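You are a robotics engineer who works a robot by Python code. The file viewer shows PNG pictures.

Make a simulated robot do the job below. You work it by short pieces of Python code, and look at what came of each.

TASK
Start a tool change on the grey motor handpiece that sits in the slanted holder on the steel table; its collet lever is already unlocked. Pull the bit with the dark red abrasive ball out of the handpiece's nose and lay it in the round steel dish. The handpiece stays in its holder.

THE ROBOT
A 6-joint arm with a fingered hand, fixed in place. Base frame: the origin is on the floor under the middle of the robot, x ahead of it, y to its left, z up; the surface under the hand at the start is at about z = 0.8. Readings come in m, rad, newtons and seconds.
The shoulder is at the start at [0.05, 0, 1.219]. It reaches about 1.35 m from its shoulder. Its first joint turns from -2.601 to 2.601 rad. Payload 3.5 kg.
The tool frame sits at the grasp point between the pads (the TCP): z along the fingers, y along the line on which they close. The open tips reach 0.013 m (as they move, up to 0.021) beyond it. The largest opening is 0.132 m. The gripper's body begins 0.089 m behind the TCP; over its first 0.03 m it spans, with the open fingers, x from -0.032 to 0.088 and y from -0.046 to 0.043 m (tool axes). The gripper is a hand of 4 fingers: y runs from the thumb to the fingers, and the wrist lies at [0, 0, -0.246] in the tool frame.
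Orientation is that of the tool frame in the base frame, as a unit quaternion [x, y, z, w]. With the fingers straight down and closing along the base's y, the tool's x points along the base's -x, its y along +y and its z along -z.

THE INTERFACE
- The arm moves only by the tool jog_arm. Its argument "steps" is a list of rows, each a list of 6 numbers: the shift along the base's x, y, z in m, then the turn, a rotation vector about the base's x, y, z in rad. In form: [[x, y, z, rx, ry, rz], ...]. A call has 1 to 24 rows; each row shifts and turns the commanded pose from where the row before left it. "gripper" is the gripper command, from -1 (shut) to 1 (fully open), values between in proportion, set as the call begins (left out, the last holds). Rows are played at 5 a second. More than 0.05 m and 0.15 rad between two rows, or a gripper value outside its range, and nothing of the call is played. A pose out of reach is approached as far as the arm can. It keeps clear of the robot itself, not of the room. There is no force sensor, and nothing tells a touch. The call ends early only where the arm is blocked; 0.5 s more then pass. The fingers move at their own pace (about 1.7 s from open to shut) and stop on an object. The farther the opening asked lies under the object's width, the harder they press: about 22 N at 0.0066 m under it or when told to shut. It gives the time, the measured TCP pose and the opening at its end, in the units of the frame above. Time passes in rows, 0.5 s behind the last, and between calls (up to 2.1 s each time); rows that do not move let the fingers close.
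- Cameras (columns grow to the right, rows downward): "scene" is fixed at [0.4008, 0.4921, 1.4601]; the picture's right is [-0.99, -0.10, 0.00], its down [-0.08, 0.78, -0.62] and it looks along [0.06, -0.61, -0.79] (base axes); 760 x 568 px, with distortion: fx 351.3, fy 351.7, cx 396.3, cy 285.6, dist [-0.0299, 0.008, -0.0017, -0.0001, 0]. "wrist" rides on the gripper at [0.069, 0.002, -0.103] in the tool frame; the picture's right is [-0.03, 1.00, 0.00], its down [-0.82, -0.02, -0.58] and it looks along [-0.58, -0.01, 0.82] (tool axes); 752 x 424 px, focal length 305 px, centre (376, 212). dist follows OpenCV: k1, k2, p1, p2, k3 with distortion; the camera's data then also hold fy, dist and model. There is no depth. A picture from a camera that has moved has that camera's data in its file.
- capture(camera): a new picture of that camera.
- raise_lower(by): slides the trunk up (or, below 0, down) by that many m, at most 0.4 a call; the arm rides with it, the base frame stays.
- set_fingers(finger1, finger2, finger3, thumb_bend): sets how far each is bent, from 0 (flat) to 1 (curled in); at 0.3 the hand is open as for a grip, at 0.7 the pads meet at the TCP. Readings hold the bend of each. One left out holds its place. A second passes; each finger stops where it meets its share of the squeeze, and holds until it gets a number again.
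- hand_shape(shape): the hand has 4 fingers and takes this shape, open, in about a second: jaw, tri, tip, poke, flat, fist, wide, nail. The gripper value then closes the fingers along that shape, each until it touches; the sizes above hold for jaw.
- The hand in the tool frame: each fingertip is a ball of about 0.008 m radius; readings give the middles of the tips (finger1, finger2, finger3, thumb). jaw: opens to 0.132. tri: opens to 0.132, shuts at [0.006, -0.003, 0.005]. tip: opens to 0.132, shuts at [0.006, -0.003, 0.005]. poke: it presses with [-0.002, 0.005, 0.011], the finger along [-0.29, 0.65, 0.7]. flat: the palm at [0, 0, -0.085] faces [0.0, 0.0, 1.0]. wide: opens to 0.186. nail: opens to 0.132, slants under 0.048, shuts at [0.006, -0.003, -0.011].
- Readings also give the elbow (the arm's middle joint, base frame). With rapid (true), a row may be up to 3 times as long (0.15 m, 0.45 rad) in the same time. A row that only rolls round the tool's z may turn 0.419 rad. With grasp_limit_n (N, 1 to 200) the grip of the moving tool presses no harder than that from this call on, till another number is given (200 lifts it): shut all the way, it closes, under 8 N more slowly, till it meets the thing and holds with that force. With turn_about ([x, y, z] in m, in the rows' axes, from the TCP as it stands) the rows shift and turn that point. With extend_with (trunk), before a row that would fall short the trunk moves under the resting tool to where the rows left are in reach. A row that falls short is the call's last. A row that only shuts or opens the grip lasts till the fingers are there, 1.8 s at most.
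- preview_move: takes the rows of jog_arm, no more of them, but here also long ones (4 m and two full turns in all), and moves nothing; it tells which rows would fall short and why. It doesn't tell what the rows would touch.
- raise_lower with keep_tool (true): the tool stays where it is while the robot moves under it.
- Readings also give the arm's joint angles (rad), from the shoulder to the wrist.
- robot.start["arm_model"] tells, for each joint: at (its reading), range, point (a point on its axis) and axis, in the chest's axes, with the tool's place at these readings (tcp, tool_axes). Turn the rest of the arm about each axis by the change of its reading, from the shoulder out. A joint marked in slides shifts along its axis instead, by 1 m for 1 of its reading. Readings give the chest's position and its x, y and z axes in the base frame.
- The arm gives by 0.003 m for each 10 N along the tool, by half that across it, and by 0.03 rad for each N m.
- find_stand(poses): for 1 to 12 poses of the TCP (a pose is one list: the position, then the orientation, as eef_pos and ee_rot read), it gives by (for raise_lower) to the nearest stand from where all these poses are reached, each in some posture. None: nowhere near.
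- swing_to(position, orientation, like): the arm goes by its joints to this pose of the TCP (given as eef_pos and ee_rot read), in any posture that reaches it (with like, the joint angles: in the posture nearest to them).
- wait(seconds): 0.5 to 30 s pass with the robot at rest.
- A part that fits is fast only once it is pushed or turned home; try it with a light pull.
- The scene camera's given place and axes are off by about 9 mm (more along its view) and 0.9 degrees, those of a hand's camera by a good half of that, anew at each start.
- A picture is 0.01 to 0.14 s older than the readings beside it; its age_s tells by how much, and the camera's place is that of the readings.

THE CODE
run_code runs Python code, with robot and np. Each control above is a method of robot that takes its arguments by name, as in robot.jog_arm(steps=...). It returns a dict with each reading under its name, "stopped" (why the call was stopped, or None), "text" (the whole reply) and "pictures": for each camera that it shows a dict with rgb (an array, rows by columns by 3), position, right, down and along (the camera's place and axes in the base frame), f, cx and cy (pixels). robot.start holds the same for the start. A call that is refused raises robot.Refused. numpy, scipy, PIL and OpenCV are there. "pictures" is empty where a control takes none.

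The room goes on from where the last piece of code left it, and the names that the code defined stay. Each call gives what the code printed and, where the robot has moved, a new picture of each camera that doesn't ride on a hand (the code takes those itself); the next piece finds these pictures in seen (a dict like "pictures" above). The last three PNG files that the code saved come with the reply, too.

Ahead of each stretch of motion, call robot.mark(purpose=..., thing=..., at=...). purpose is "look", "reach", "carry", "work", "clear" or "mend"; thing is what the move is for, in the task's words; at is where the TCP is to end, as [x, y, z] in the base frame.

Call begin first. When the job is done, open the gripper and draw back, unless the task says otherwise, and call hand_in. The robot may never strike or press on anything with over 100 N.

Request:
begin()

```text
The code runs in /workdir/runs/start0.
time_s: 0.0
eef_pos: [0.9615, -0.0917, 0.9722]
ee_rot: [0.0, 1.0, 0.0, 0.0]
grip_width: 0.1318
shape: jaw
bend: [0.3, 0.3, 0.3, 0.3]
fingertips: [[0.0176, 0.0741, 0.0048], [-0.0182, 0.0743, 0.005], [-0.0182, -0.0738, 0.0053], [0.0178, -0.0743, 0.005]]
joint angles: [0.099, 0.0, 0.188, 0.246, 0.0, -1.571, -1.67]
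elbow: [0.8599, -0.0815, 1.2197]
trunk travel left (down, up): [-0.884, 0.086]
chest position: [-0.0007, -0.0003, 1.2189]
chest axes: [[1.0, 0.0, 0.0], [0.0, 1.0, 0.0], [0.0, 0.0, 1.0]]
at 0 s; pictures: scene
```

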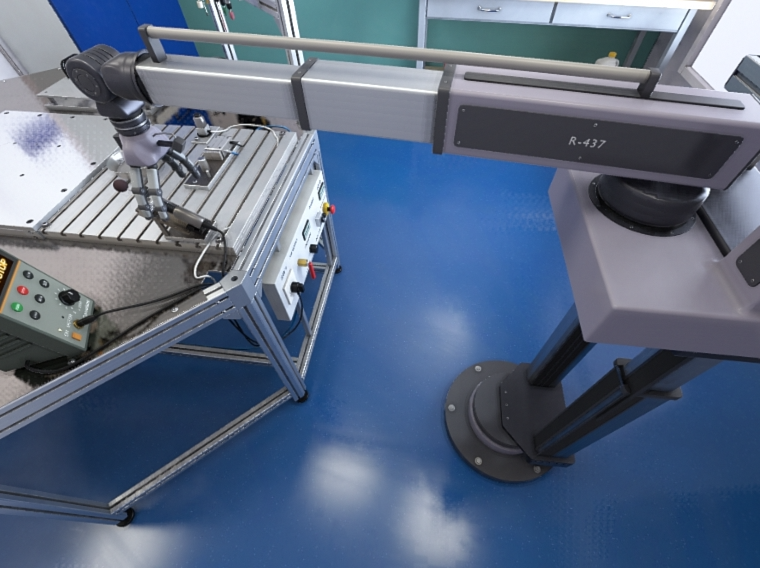

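```python
from PIL import Image
import json
print({k:v for k,v in robot.start.items() if k not in('pictures','text')})
w=robot.capture(camera='wrist'); s=robot.capture(camera='scene')
W=w['pictures']['wrist']; S=s['pictures']['scene']
print({k:v for k,v in W.items() if k!='rgb'}); print({k:v for k,v in S.items() if k!='rgb'})
Image.fromarray(W['rgb']).resize((1504,848),Image.LANCZOS).save('w0.png')
Image.fromarray(S['rgb']).crop((0,90,340,390)).resize((1360,1200),Image.LANCZOS).save('s0.png')
```

```text
{'stopped': None, 'time_s': 0.0, 'eef_pos': [0.9615, -0.0917, 0.9722], 'ee_rot': [0.0, 1.0, 0.0, 0.0], 'grip_width': 0.1318, 'shape': 'jaw', 'bend': [0.3, 0.3, 0.3, 0.3], 'fingertips': [[0.0176, 0.0741, 0.0048], [-0.0182, 0.0743, 0.005], [-0.0182, -0.0738, 0.0053], [0.0178, -0.0743, 0.005]], 'joint angles': [0.099, 0.0, 0.188, 0.246, 0.0, -1.571, -1.67], 'elbow': [0.8599, -0.0815, 1.2197], 'trunk travel left (down, up)': [-0.884, 0.086], 'chest position': [-0.0007, -0.0003, 1.2189], 'chest axes': [[1.0, 0.0, 0.0], [0.0, 1.0, 0.0], [0.0, 0.0, 1.0]], 'arm_model': {'at': [0.10018, 0.0, 0.18867, 0.24662, 0.0, -1.5708, -1.67115], 'range': [[-2.56563, 2.56563], [0.0, 0.0], [0.0, 0.31416], [0.0, 0.31416], [-2.86234, 2.86234], [-2.00713, 2.00713], [-3.00197, 3.00197]], 'point': [[0.05, 0.0, -0.11], [0.05, 0.0, 0.0], [0.5959, -0.0549, 0.0], [0.8612, -0.0816, 0.0], [0.8612, -0.0816, 0.0], [0.9607, -0.0916, 0.0], [0.9607, -0.0916, -0.065]], 'axis': [[0.0, 0.0, -1.0], [0.0, 0.0, 0.0], [0.995, -0.1001, 0.0], [0.995, -0.1001, 0.0], [0.995, -0.1001, 0.0], [-0.1001, -0.995, 0.0001], [0.0, -0.0001, -1.0]], 'slides': [False, False, True, True, False, False, False], 'tcp': [0.9607, -0.0916, -0.2464], 'tool_axes': [[-1.0, 0.0, 0.0], [0.0, 1.0, -0.0001], [0.0, -0.0001, -1.0]]}}
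{'position': array([ 0.8921, -0.0878,  1.0759]), 'right': array([0.0251, 0.9997, 0.001 ]), 'down': array([ 0.8167, -0.021 ,  0.5767]), 'along': array([ 0.5765, -0.0137, -0.8169]), 'f': 305.0, 'cx': 376.0, 'cy': 212.0, 'age_s': 0.028}
{'position': array([0.4008, 0.4921, 1.4601]), 'right': array([-0.9946, -0.104 ,  0.    ]), 'down': array([-0.0818,  0.7821, -0.6177]), 'along': array([ 0.0642, -0.6144, -0.7864]), 'f': 351.3, 'cx': 396.3, 'cy': 285.6, 'fy': 351.7, 'dist': array([-0.0299,  0.008 , -0.0017, -0.0001,  0.    ]), 'model': 'radial', 'age_s': 0.037}
at 0 s; pictures: w0.png, s0.png
```

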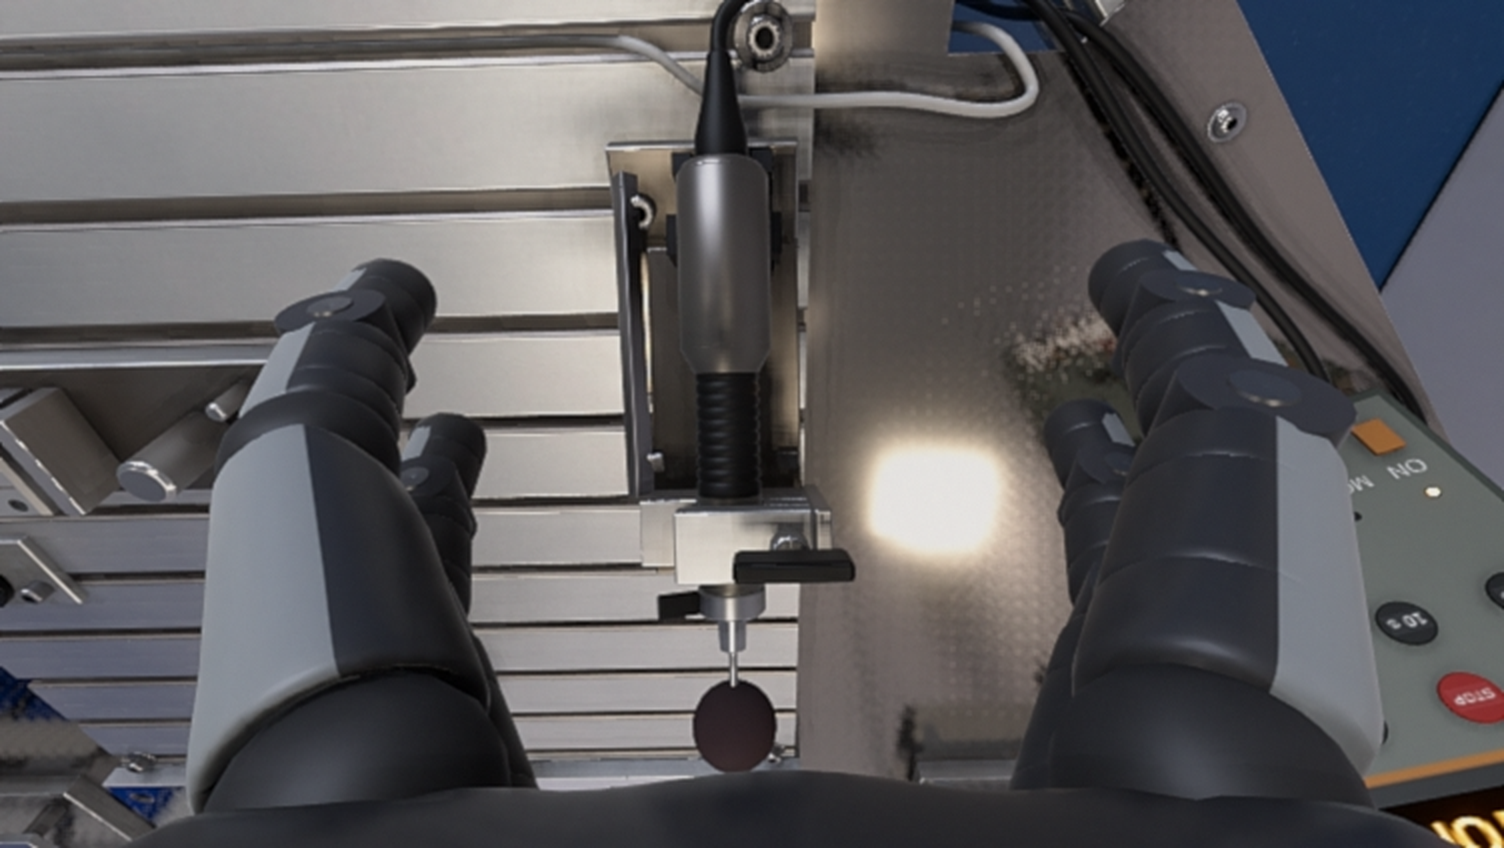

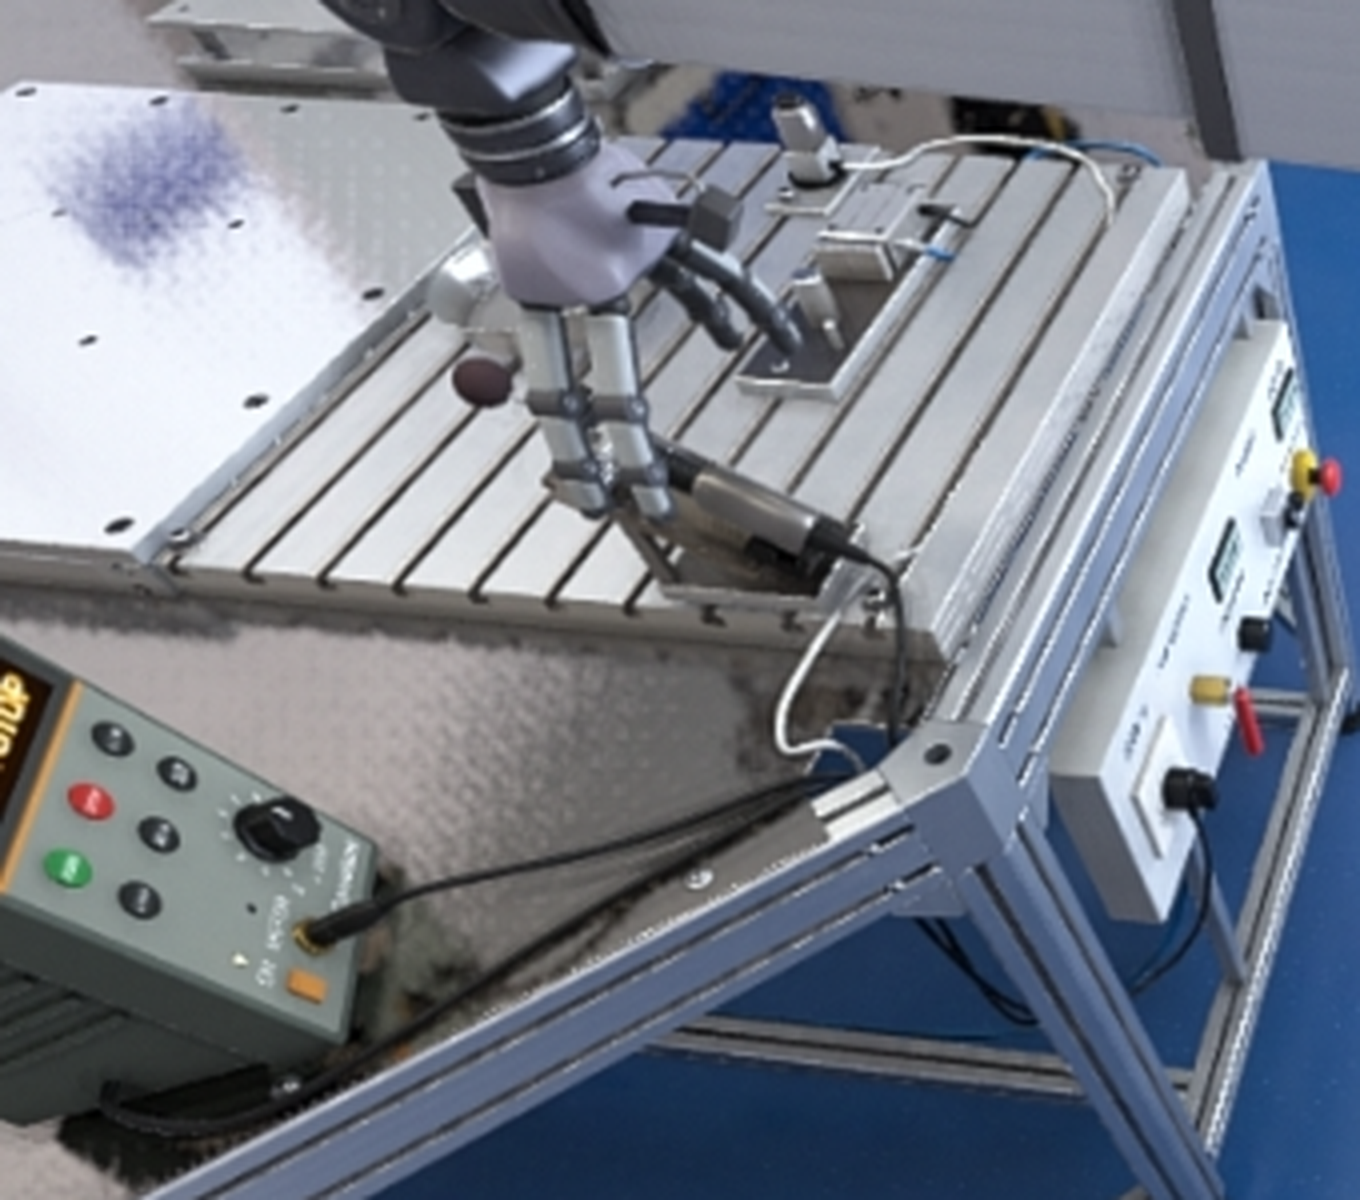

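```python
import cv2
from scipy.spatial.transform import Rotation as Rot
def ray(C,u,v):
    if 'dist' in C:
        K=np.array([[C['f'],0,C['cx']],[0,C['fy'],C['cy']],[0,0,1]])
        x,y=cv2.undistortPoints(np.array([[[u,v]]],float),K,np.array(C['dist']))[0,0]
    else: x,y=(u-C['cx'])/C['f'],(v-C['cy'])/C['f']
    d=np.array(C['along'])+x*np.array(C['right'])+y*np.array(C['down'])
    return np.array(C['position']),d/np.linalg.norm(d)
def proj(C,P):
    q=np.array(P)-C['position']; c=np.array([q@C['right'],q@C['down'],q@C['along']])
    if 'dist' in C:
        K=np.array([[C['f'],0,C['cx']],[0,C['fy'],C['cy']],[0,0,1]])
        return cv2.projectPoints(c[None],np.zeros(3),np.zeros(3),K,np.array(C['dist']))[0][0,0]
    return np.array([C['cx']+C['f']*c[0]/c[2],C['cy']+C['f']*c[1]/c[2]])
def tri(*rs):
    A=np.zeros((3,3));b=np.zeros(3)
    for o,d in rs:
        M=np.eye(3)-np.outer(d,d);A+=M;b+=M@o
    p=np.linalg.solve(A,b)
    return p,[float(np.linalg.norm(np.cross(p-o,d))) for o,d in rs]
def onz(C,u,v,z):
    o,d=ray(C,u,v);return o+d*(z-o[2])/d[2]
def crop(C,box,k,name):
    Image.fromarray(C['rgb']).crop(box).resize(((box[2]-box[0])*k,(box[3]-box[1])*k),Image.BICUBIC).save(name)
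print('ball',tri(ray(W,367,363),ray(S,120,185)))
crop(S,(90,130,240,260),9,'s1.png')
crop(W,(290,220,450,410),7,'w1.png')
crop(W,(290,0,450,220),6,'w2.png')
for t in robot.start['fingertips']:
    P=np.array(robot.start['eef_pos'])+Rot.from_quat(robot.start['ee_rot']).apply(t)
    print(P,proj(S,P),proj(W,P))
```

```text
ball (array([ 1.0881692 , -0.09953075,  0.97811801]), [0.007593307495537613, 0.007593307495537606])
[ 0.9439 -0.0176  0.9674] [166.29639723 219.75175493] [561.20535441 155.58229929]
[ 0.9797 -0.0174  0.9672] [150.59967676 218.76607185] [535.78020363 228.26538641]
[ 0.9797 -0.1655  0.9669] [183.67674342 177.50078801] [212.04051484 234.37332032]
[ 0.9437 -0.166   0.9672] [197.94083713 178.11209911] [179.68830632 163.79960092]
at 0 s; pictures: s1.png, w1.png, w2.png
```

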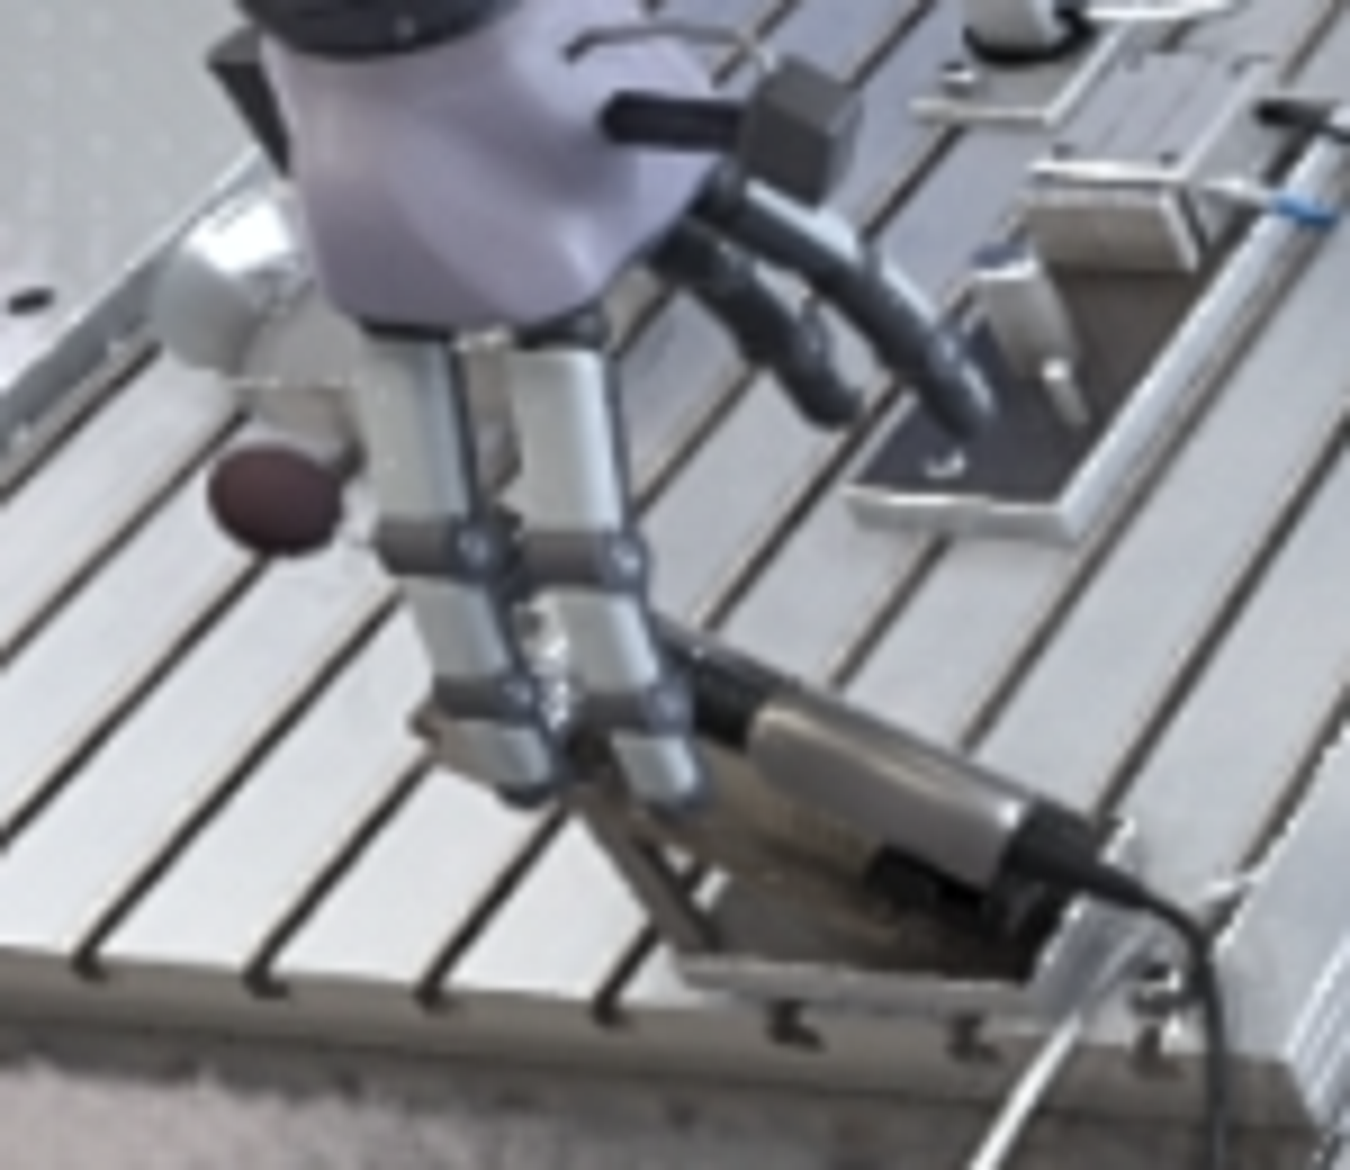

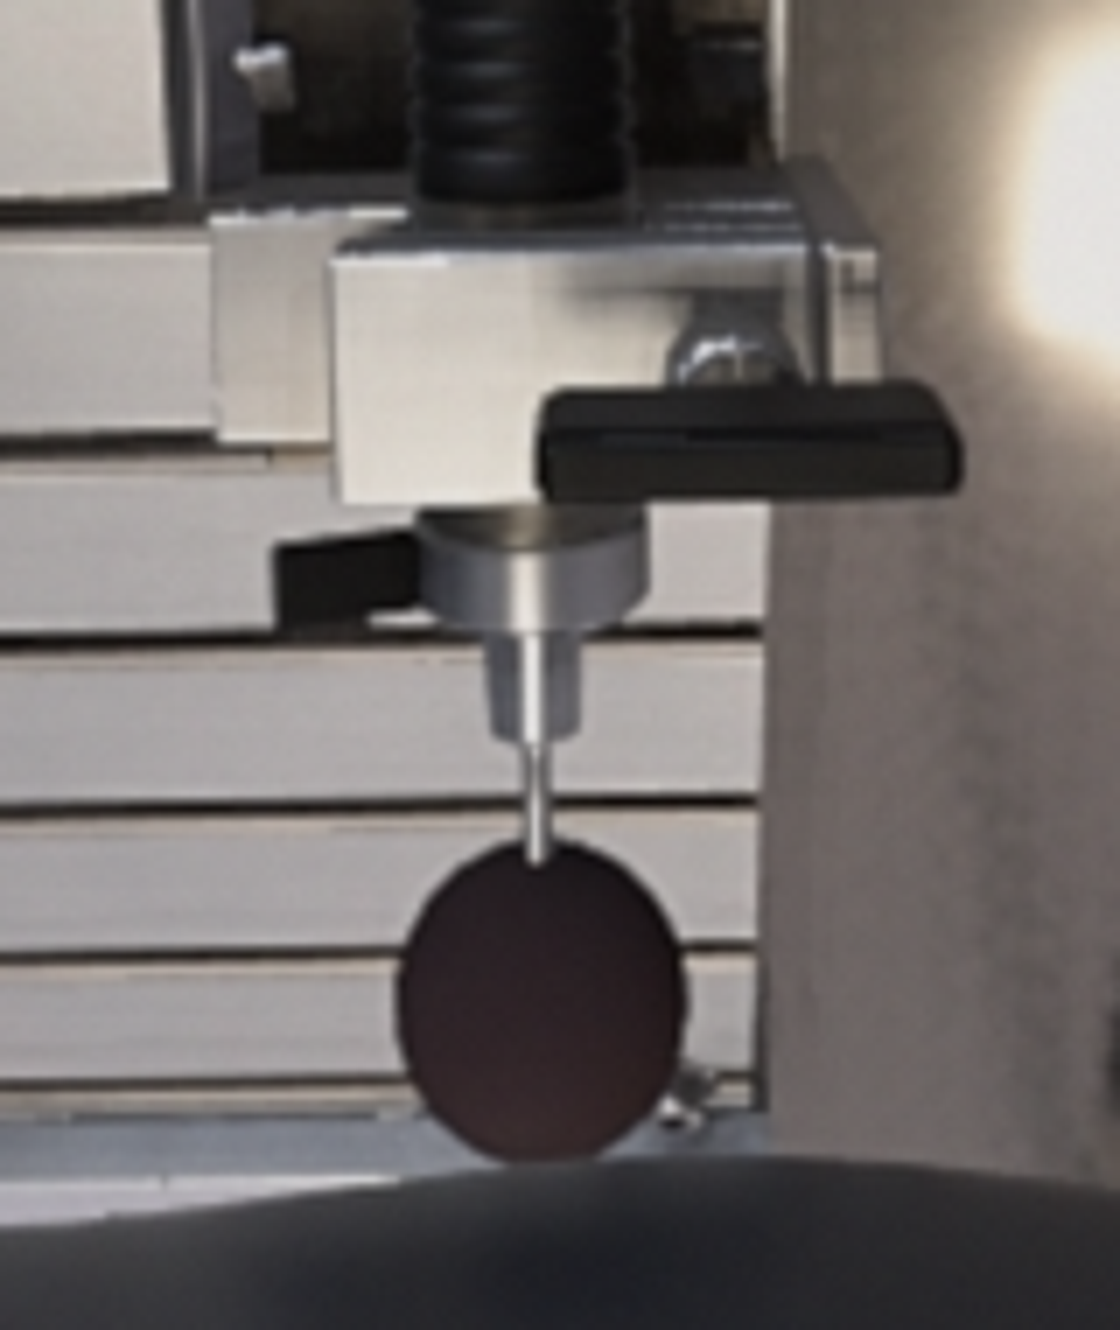

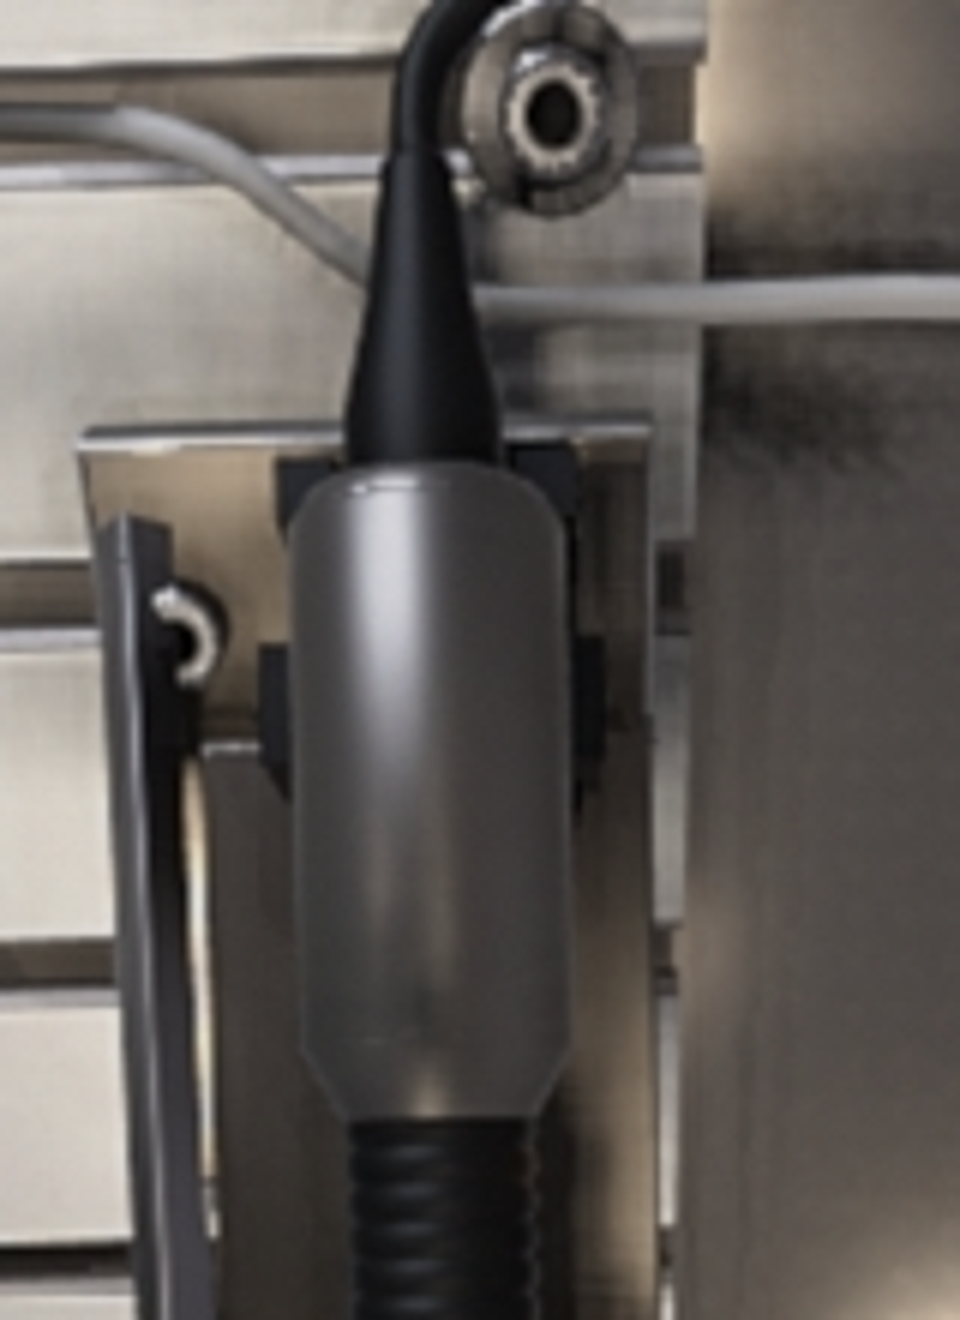

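```python
crop(S,(0,20,260,220),5,'s1.png')
for z in (0.8,0.85,0.9): 
    P=onz(S,118,164,z);print(z,P,proj(W,P))
print('rear',tri(ray(W,360.5,78),ray(S,205.3,227.8)))
print('mid',tri(ray(W,364,186),ray(S,175.9,213.4)))
print('ball',tri(ray(W,367,363),ray(S,122.5,188.5)))
crop(W,(150,110,270,260),8,'w1.png')
crop(W,(500,100,620,250),8,'w2.png')
```

```text
0.8 [ 1.43651924 -0.4397672   0.8       ] [186.25311018 376.20292121]
0.85 [ 1.35806755 -0.3691819   0.85      ] [195.92716199 382.97040741]
0.9 [ 1.27961586 -0.29859659  0.9       ] [210.15289688 392.92202504]
rear (array([ 0.93417124, -0.09755841,  0.87287582]), [0.001242507027641452, 0.00124250702764157])
mid (array([ 0.98878412, -0.09669212,  0.91384419]), [0.0019029106812587819, 0.0019029106812591063])
ball (array([ 1.08893897, -0.09907679,  0.97306798]), [0.0034772929999969983, 0.003477292999996728])
at 0 s; pictures: s1.png, w1.png, w2.png
```

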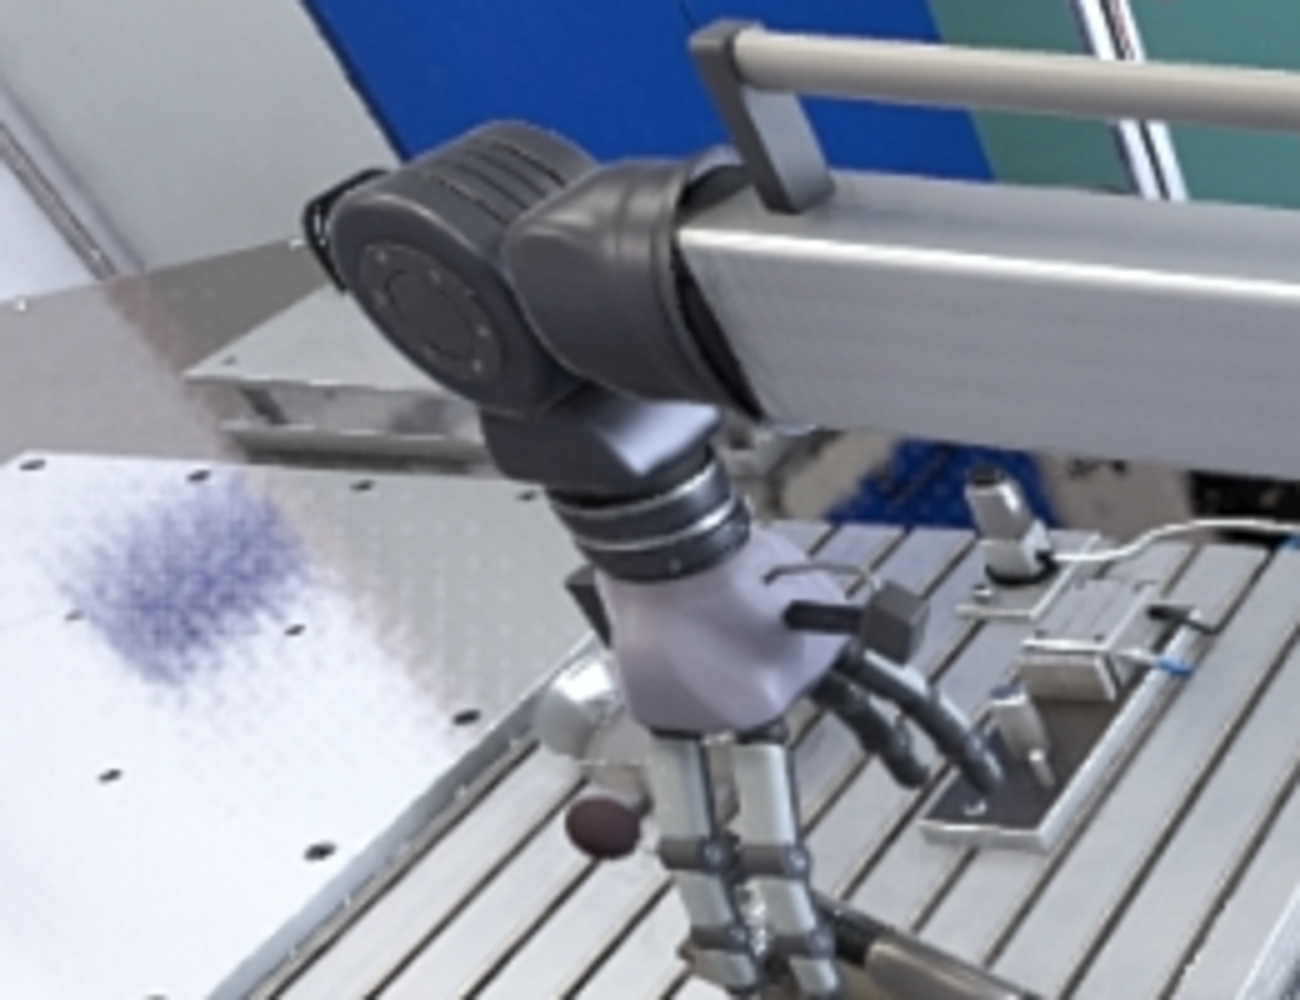

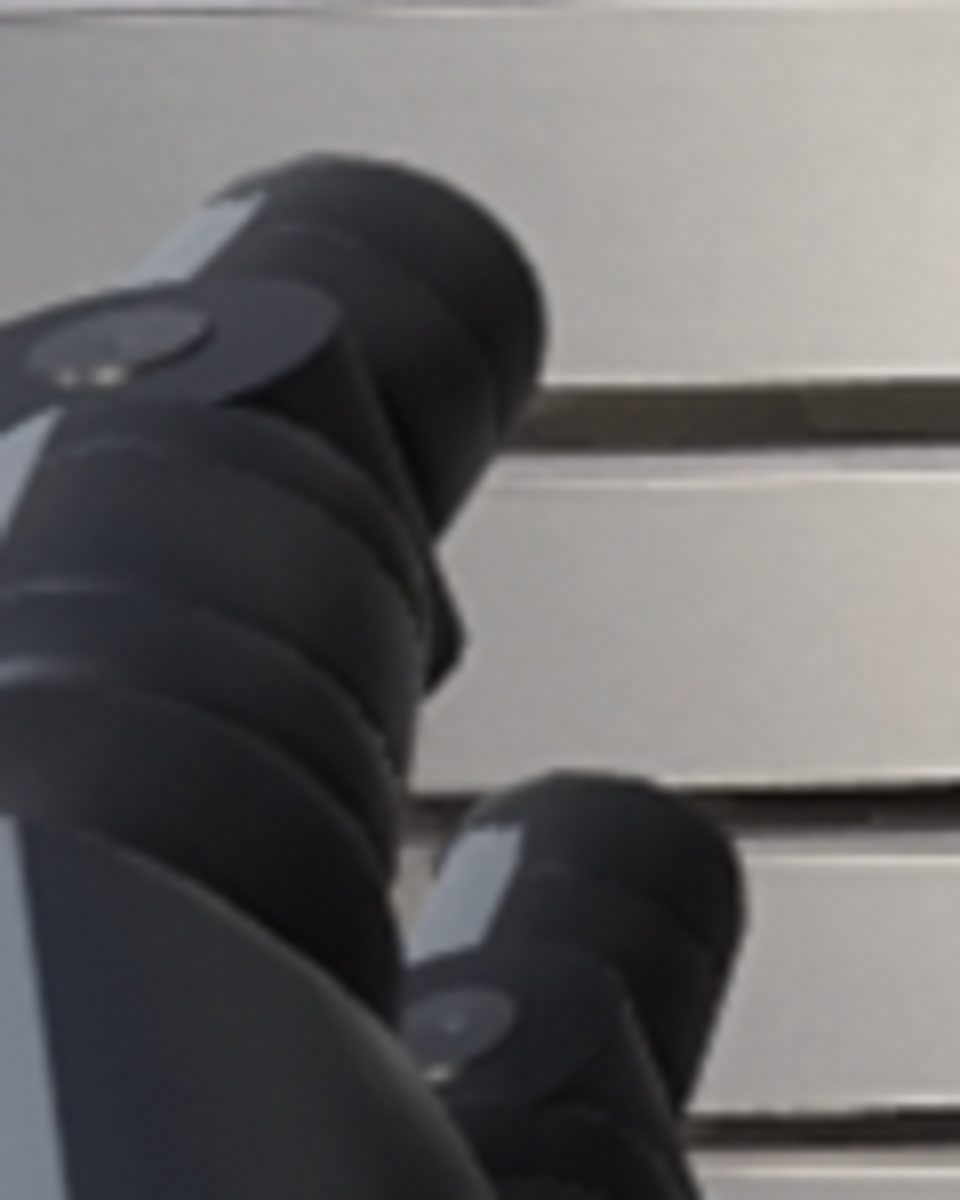

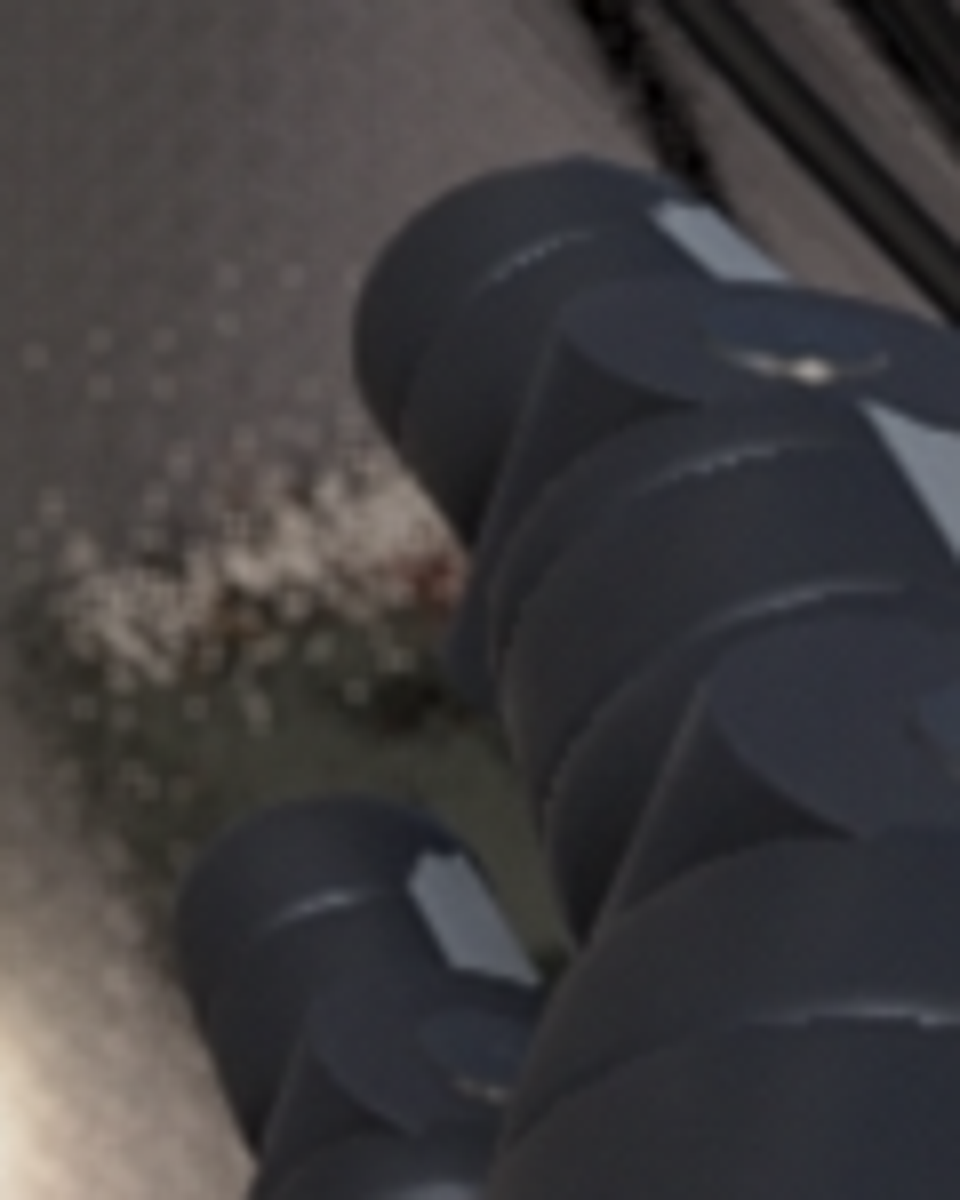

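```python
def pose(r): return np.array(r['eef_pos']),Rot.from_quat(r['ee_rot'])
R0=Rot.from_quat([0,1,0,0])
def Rp(pitch,yaw=0): return Rot.from_euler('z',yaw,degrees=True)*Rot.from_euler('y',-pitch,degrees=True)*R0
def rows(p0,r0,wps,step=0.025,astep=0.08,ease=True):
    # wps: list of (p,R); evenly played rows along the polyline
    out=[];p,r=np.array(p0),r0
    for q,s_ in wps:
        d=np.array(q)-p;rv=(s_*r.inv()).as_rotvec()
        n=max(1,int(np.ceil(max(np.linalg.norm(d)/step,np.linalg.norm(rv)/astep))))
        out+=[list(d/n)+list(rv/n)]*n
        p,r=np.array(q),s_
    return [[float(x) for x in o] for o in out]
p0,r0=pose(robot.start)
print(Rp(33).as_matrix())
st=rows(p0,r0,[((1.055,-0.099,1.025),Rp(33))])
print(robot.preview_move(steps=st)['text'])
for P,pi in [((1.15,-0.3,0.83),0),((1.1,-0.3,0.83),0),((1.25,-0.3,0.83),33)]:
    print(robot.preview_move(steps=rows(p0,r0,[(P,Rp(pi))],0.2,0.3))['text'])
```

```text
[[-0.83867057  0.          0.54463904]
 [ 0.          1.          0.        ]
 [-0.54463904  0.         -0.83867057]]
would fall short: row 1, 2, 3, 4, 5, 6, 7, 8 (row 1: the arm can't take that pose from this posture; short by 0.012 m and 0.052 rad; no clear posture reaches the last pose from here; with extend_with the robot looks for a place from which the rows are in reach)
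fingertips at the last pose, as now bent (base frame): [[1.042, -0.025, 1.011], [1.072, -0.025, 1.031], [1.072, -0.173, 1.031], [1.042, -0.173, 1.011]]
would fall short: row 1, 2 (row 1: the arm can't take that pose from this posture; short by 0.155 m and 0.0 rad; no clear posture reaches the last pose from here; with extend_with the robot looks for a place from which the rows are in reach)
fingertips at the last pose, as now bent (base frame): [[1.131, -0.226, 0.825], [1.167, -0.226, 0.825], [1.167, -0.374, 0.825], [1.131, -0.374, 0.825]]
would fall short: row 1, 2 (row 1: the arm can't take that pose from this posture; short by 0.141 m and 0.0 rad; no clear posture reaches the last pose from here; with extend_with the robot looks for a place from which the rows are in reach)
fingertips at the last pose, as now bent (base frame): [[1.081, -0.226, 0.825], [1.117, -0.226, 0.825], [1.117, -0.374, 0.825], [1.081, -0.374, 0.825]]
would fall short: row 1, 2 (row 1: the arm can't take that pose from this posture; short by 0.189 m and 0.279 rad; no clear posture reaches the last pose from here; with extend_with the robot looks for a place from which the rows are in reach)
fingertips at the last pose, as now bent (base frame): [[1.237, -0.226, 0.816], [1.267, -0.226, 0.836], [1.267, -0.374, 0.836], [1.237, -0.374, 0.816]]
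at 0 s; pictures: scene
```

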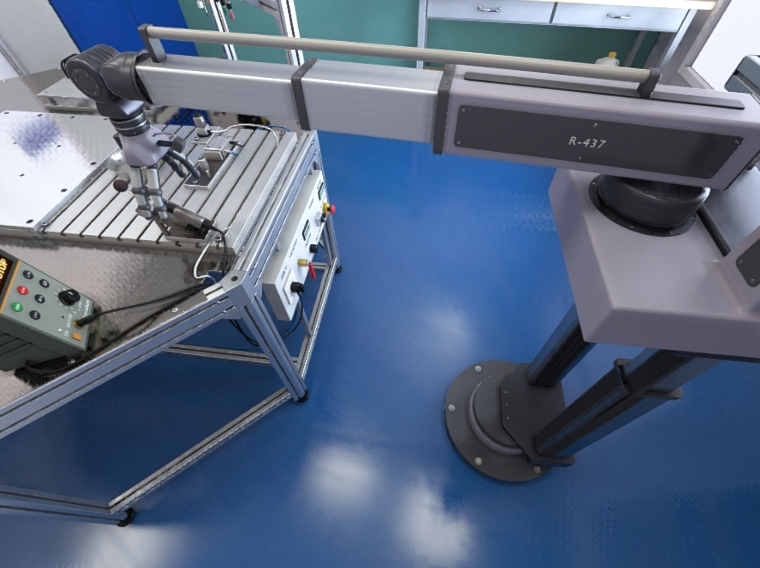

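```python
for dz in (0.001,0.002,0.004,0.008,0.02,-0.004,-0.02):
    print(dz,robot.preview_move(steps=[[0,0,dz,0,0,0]])['text'].split('\n')[0])
print(robot.preview_move(steps=[[0.05,0,0,0,0,0]])['text'].split('\n')[0])
a=np.radians(33)
print(robot.preview_move(steps=[[0.246*np.sin(a),0,0.246*(1-np.cos(a)),0,-a,0]])['text'].split('\n')[0])
r=robot.find_stand(poses=[[1.055,-0.099,1.025]+list(Rp(33).as_quat())]);print(r['text'])
r=robot.find_stand(poses=[[1.088,-0.099,0.975]+list(Rp(33).as_quat()),[1.118,-0.099,0.995]+list(Rp(33).as_quat())]);print(r['text'])
r=robot.find_stand(poses=[[1.1,-0.3,0.83]+list(Rp(0).as_quat())]);print(r['text'])
print([m for m in dir(robot) if not m.startswith('_')])
```

```text
0.001 every row is in reach
0.002 every row is in reach
0.004 would fall short: row 1 (row 1: the arm can't take that pose from this posture; short by 0.004 m and 0.0 rad; no clear posture reaches the last pose from here; with extend_with the robot looks for a place from which the rows are in reach)
0.008 would fall short: row 1 (row 1: the arm can't take that pose from this posture; short by 0.008 m and 0.0 rad; no clear posture reaches the last pose from here; it does with the tool turned by [-0.262, 0.0, 0.0] rad about the base axes; with extend_with the robot looks for a place from which the rows are in reach)
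0.02 would fall short: row 1 (row 1: the arm can't take that pose from this posture; short by 0.02 m and 0.0 rad; no clear posture reaches the last pose from here; with extend_with the robot looks for a place from which the rows are in reach)
-0.004 would fall short: row 1 (row 1: the arm can't take that pose from this posture; short by 0.004 m and 0.0 rad; no clear posture reaches the last pose from here; with extend_with the robot looks for a place from which the rows are in reach)
-0.02 would fall short: row 1 (row 1: the arm can't take that pose from this posture; short by 0.02 m and 0.0 rad; no clear posture reaches the last pose from here; with extend_with the robot looks for a place from which the rows are in reach)
every row is in reach
would fall short: row 1 (row 1: the arm can't take that pose from this posture; short by 0.136 m and 0.559 rad; another posture of the arm reaches the last pose; with extend_with the robot looks for a place from which the rows are in reach)
by: None
by: None
by: None
['Refused', 'start']
at 0 s; pictures: scene
```

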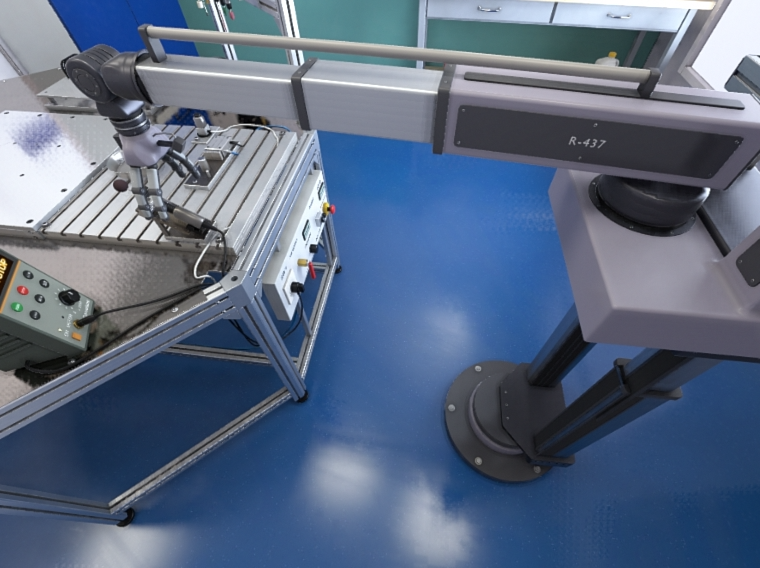

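```python
L=0.2464
def wr(p,r): return np.array(p)-L*r.apply([0,0,1])
def tcp(w,r): return np.array(w)+L*r.apply([0,0,1])
def torows(p0,r0,poses):
    out=[];p,r=np.array(p0),r0
    for q,s_ in poses:
        out.append([float(x) for x in list(np.array(q)-p)+list((s_*r.inv()).as_rotvec())]);p,r=np.array(q),s_
    return out
w0=wr(p0,r0); w1=np.array([0.925,-0.099,w0[2]])
N=9; ps=[]
for i in range(1,N+1):
    t=i/N; e=0.5*t+0.5*(3*t*t-2*t**3)
    ww=w0+(w1-w0)*e; ww[2]+=0.01*max(0,i-6)/3
    r_=Rp(33*e); ps.append((tcp(ww,r_),r_))
st=torows(p0,r0,ps)
print(np.round(st,4))
print(robot.preview_move(steps=st)['text'])
robot.mark(purpose='reach',thing='bit with the dark red abrasive ball',at=[float(x) for x in ps[-1][0]])
r=robot.jog_arm(steps=st); print(r['text']); print(ps[-1][0])
w=robot.capture(camera='wrist'); W1=w['pictures']['wrist']; r1=r
S1=robot.capture(camera='scene')['pictures']['scene']
Image.fromarray(W1['rgb']).resize((1504,848),Image.LANCZOS).save('w0.png')
crop(S1,(40,100,260,270),6,'s1.png')
```

```text
[[ 0.0077 -0.0005  0.0002  0.     -0.0419  0.    ]
 [ 0.0107 -0.0007  0.001   0.     -0.0585  0.    ]
 [ 0.0127 -0.0009  0.0023  0.     -0.0703  0.    ]
 [ 0.0137 -0.001   0.004   0.     -0.0774  0.    ]
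 [ 0.0138 -0.001   0.0056  0.     -0.0798  0.    ]
 [ 0.0129 -0.001   0.0068  0.     -0.0774  0.    ]
 [ 0.0112 -0.0009  0.0107  0.     -0.0703  0.    ]
 [ 0.0089 -0.0007  0.0103  0.     -0.0585  0.    ]
 [ 0.0061 -0.0005  0.0088  0.     -0.0419  0.    ]]
would fall short: row 8, 9 (row 8: the arm can't take that pose from this posture; short by 0.016 m and 0.052 rad; no clear posture reaches the last pose from here; with extend_with the robot looks for a place from which the rows are in reach)
fingertips at the last pose, as now bent (base frame): [[1.046, -0.025, 1.008], [1.076, -0.025, 1.028], [1.076, -0.173, 1.028], [1.046, -0.173, 1.008]]
time_s: 2.0
eef_pos: [1.0436, -0.0989, 1.0015]
ee_rot: [-0.001, 0.972, 0.0, 0.235]
grip_width: 0.1318
shape: jaw
bend: [0.3, 0.3, 0.3, 0.3]
fingertips: [[0.0176, 0.0741, 0.0048], [-0.0182, 0.0743, 0.005], [-0.0182, -0.0738, 0.0053], [0.0178, -0.0743, 0.005]]
joint angles: [0.112, 0.0, 0.175, 0.232, 0.058, -1.098, -1.696]
elbow: [0.8316, -0.0893, 1.2209]
out of reach, approached as far as the arm can: row 8 (row 8: the arm can't take that pose from this posture; short by 0.014 m and 0.052 rad)
joints allow a turn about the tool's z of: [4.712, -1.222]
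trunk travel left (down, up): [-0.884, 0.086]
chest position: [-0.0011, 0.0004, 1.2187]
chest axes: [[1.0, 0.0, 0.0], [0.0, 1.0, 0.0], [0.0, 0.0, 1.0]]
[ 1.05919906 -0.099       1.02195157]
at 2 s; pictures: scene, w0.png, s1.png
```

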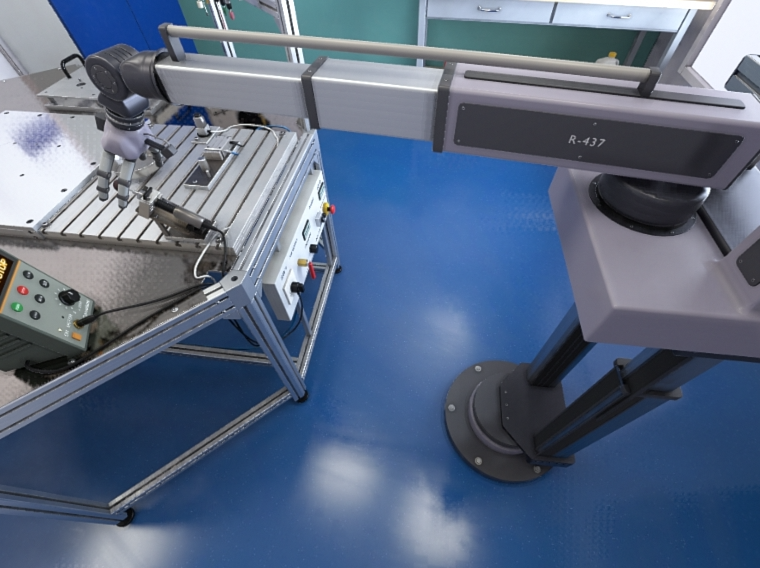

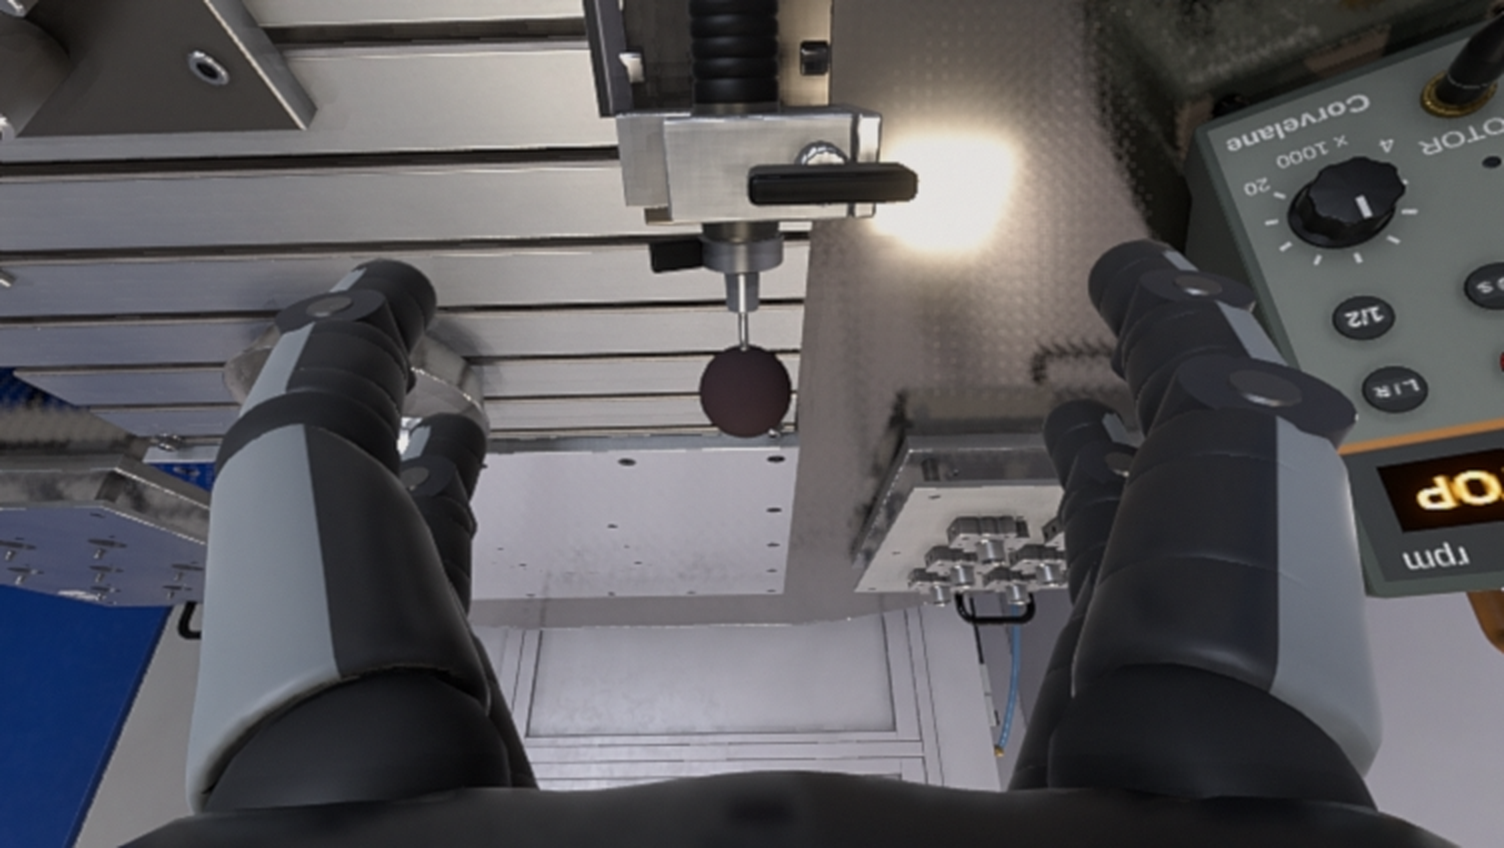

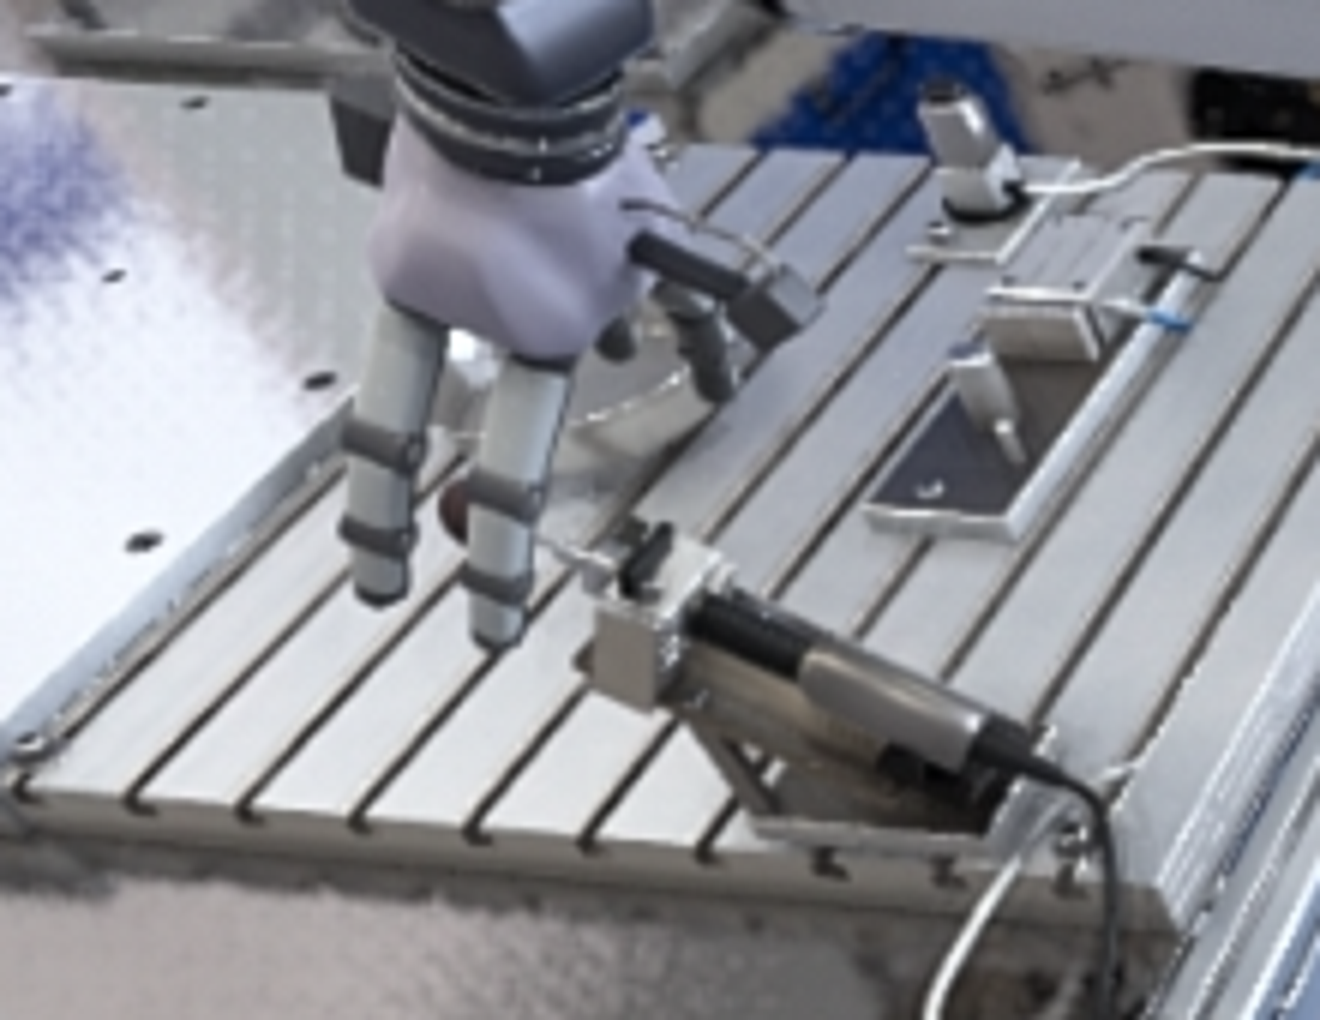

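```python
from PIL import ImageDraw
def gcrop(C,box,k,name,g=10,gamma=1.0):
    a=C['rgb']
    if gamma!=1: a=(255*(a/255.)**gamma).astype(np.uint8)
    im=Image.fromarray(a).crop(box).resize(((box[2]-box[0])*k,(box[3]-box[1])*k),Image.BICUBIC)
    d=ImageDraw.Draw(im)
    for u in range((box[0]//g+1)*g,box[2],g):
        x=(u-box[0]+.5)*k; d.line([x,0,x,8],fill=(255,255,0)); d.text((x+2,8),str(u),fill=(255,255,0))
    for v in range((box[1]//g+1)*g,box[3],g):
        y=(v-box[1]+.5)*k; d.line([0,y,8,y],fill=(255,255,0)); d.text((10,y-5),str(v),fill=(255,255,0))
    if name: im.save(name)
    return im
gcrop(W1,(290,10,470,230),6,'w1.png')
gcrop(W1,(90,130,270,250),8,'w2.png',gamma=0.8)
gcrop(S1,(100,140,220,245),11,'s1.png')
print(W1['position'],W1['along'])
```

```text
[ 0.9358 -0.0955  1.0609] [ 0.887  -0.0134 -0.4615]
at 2 s; pictures: w1.png, w2.png, s1.png
```

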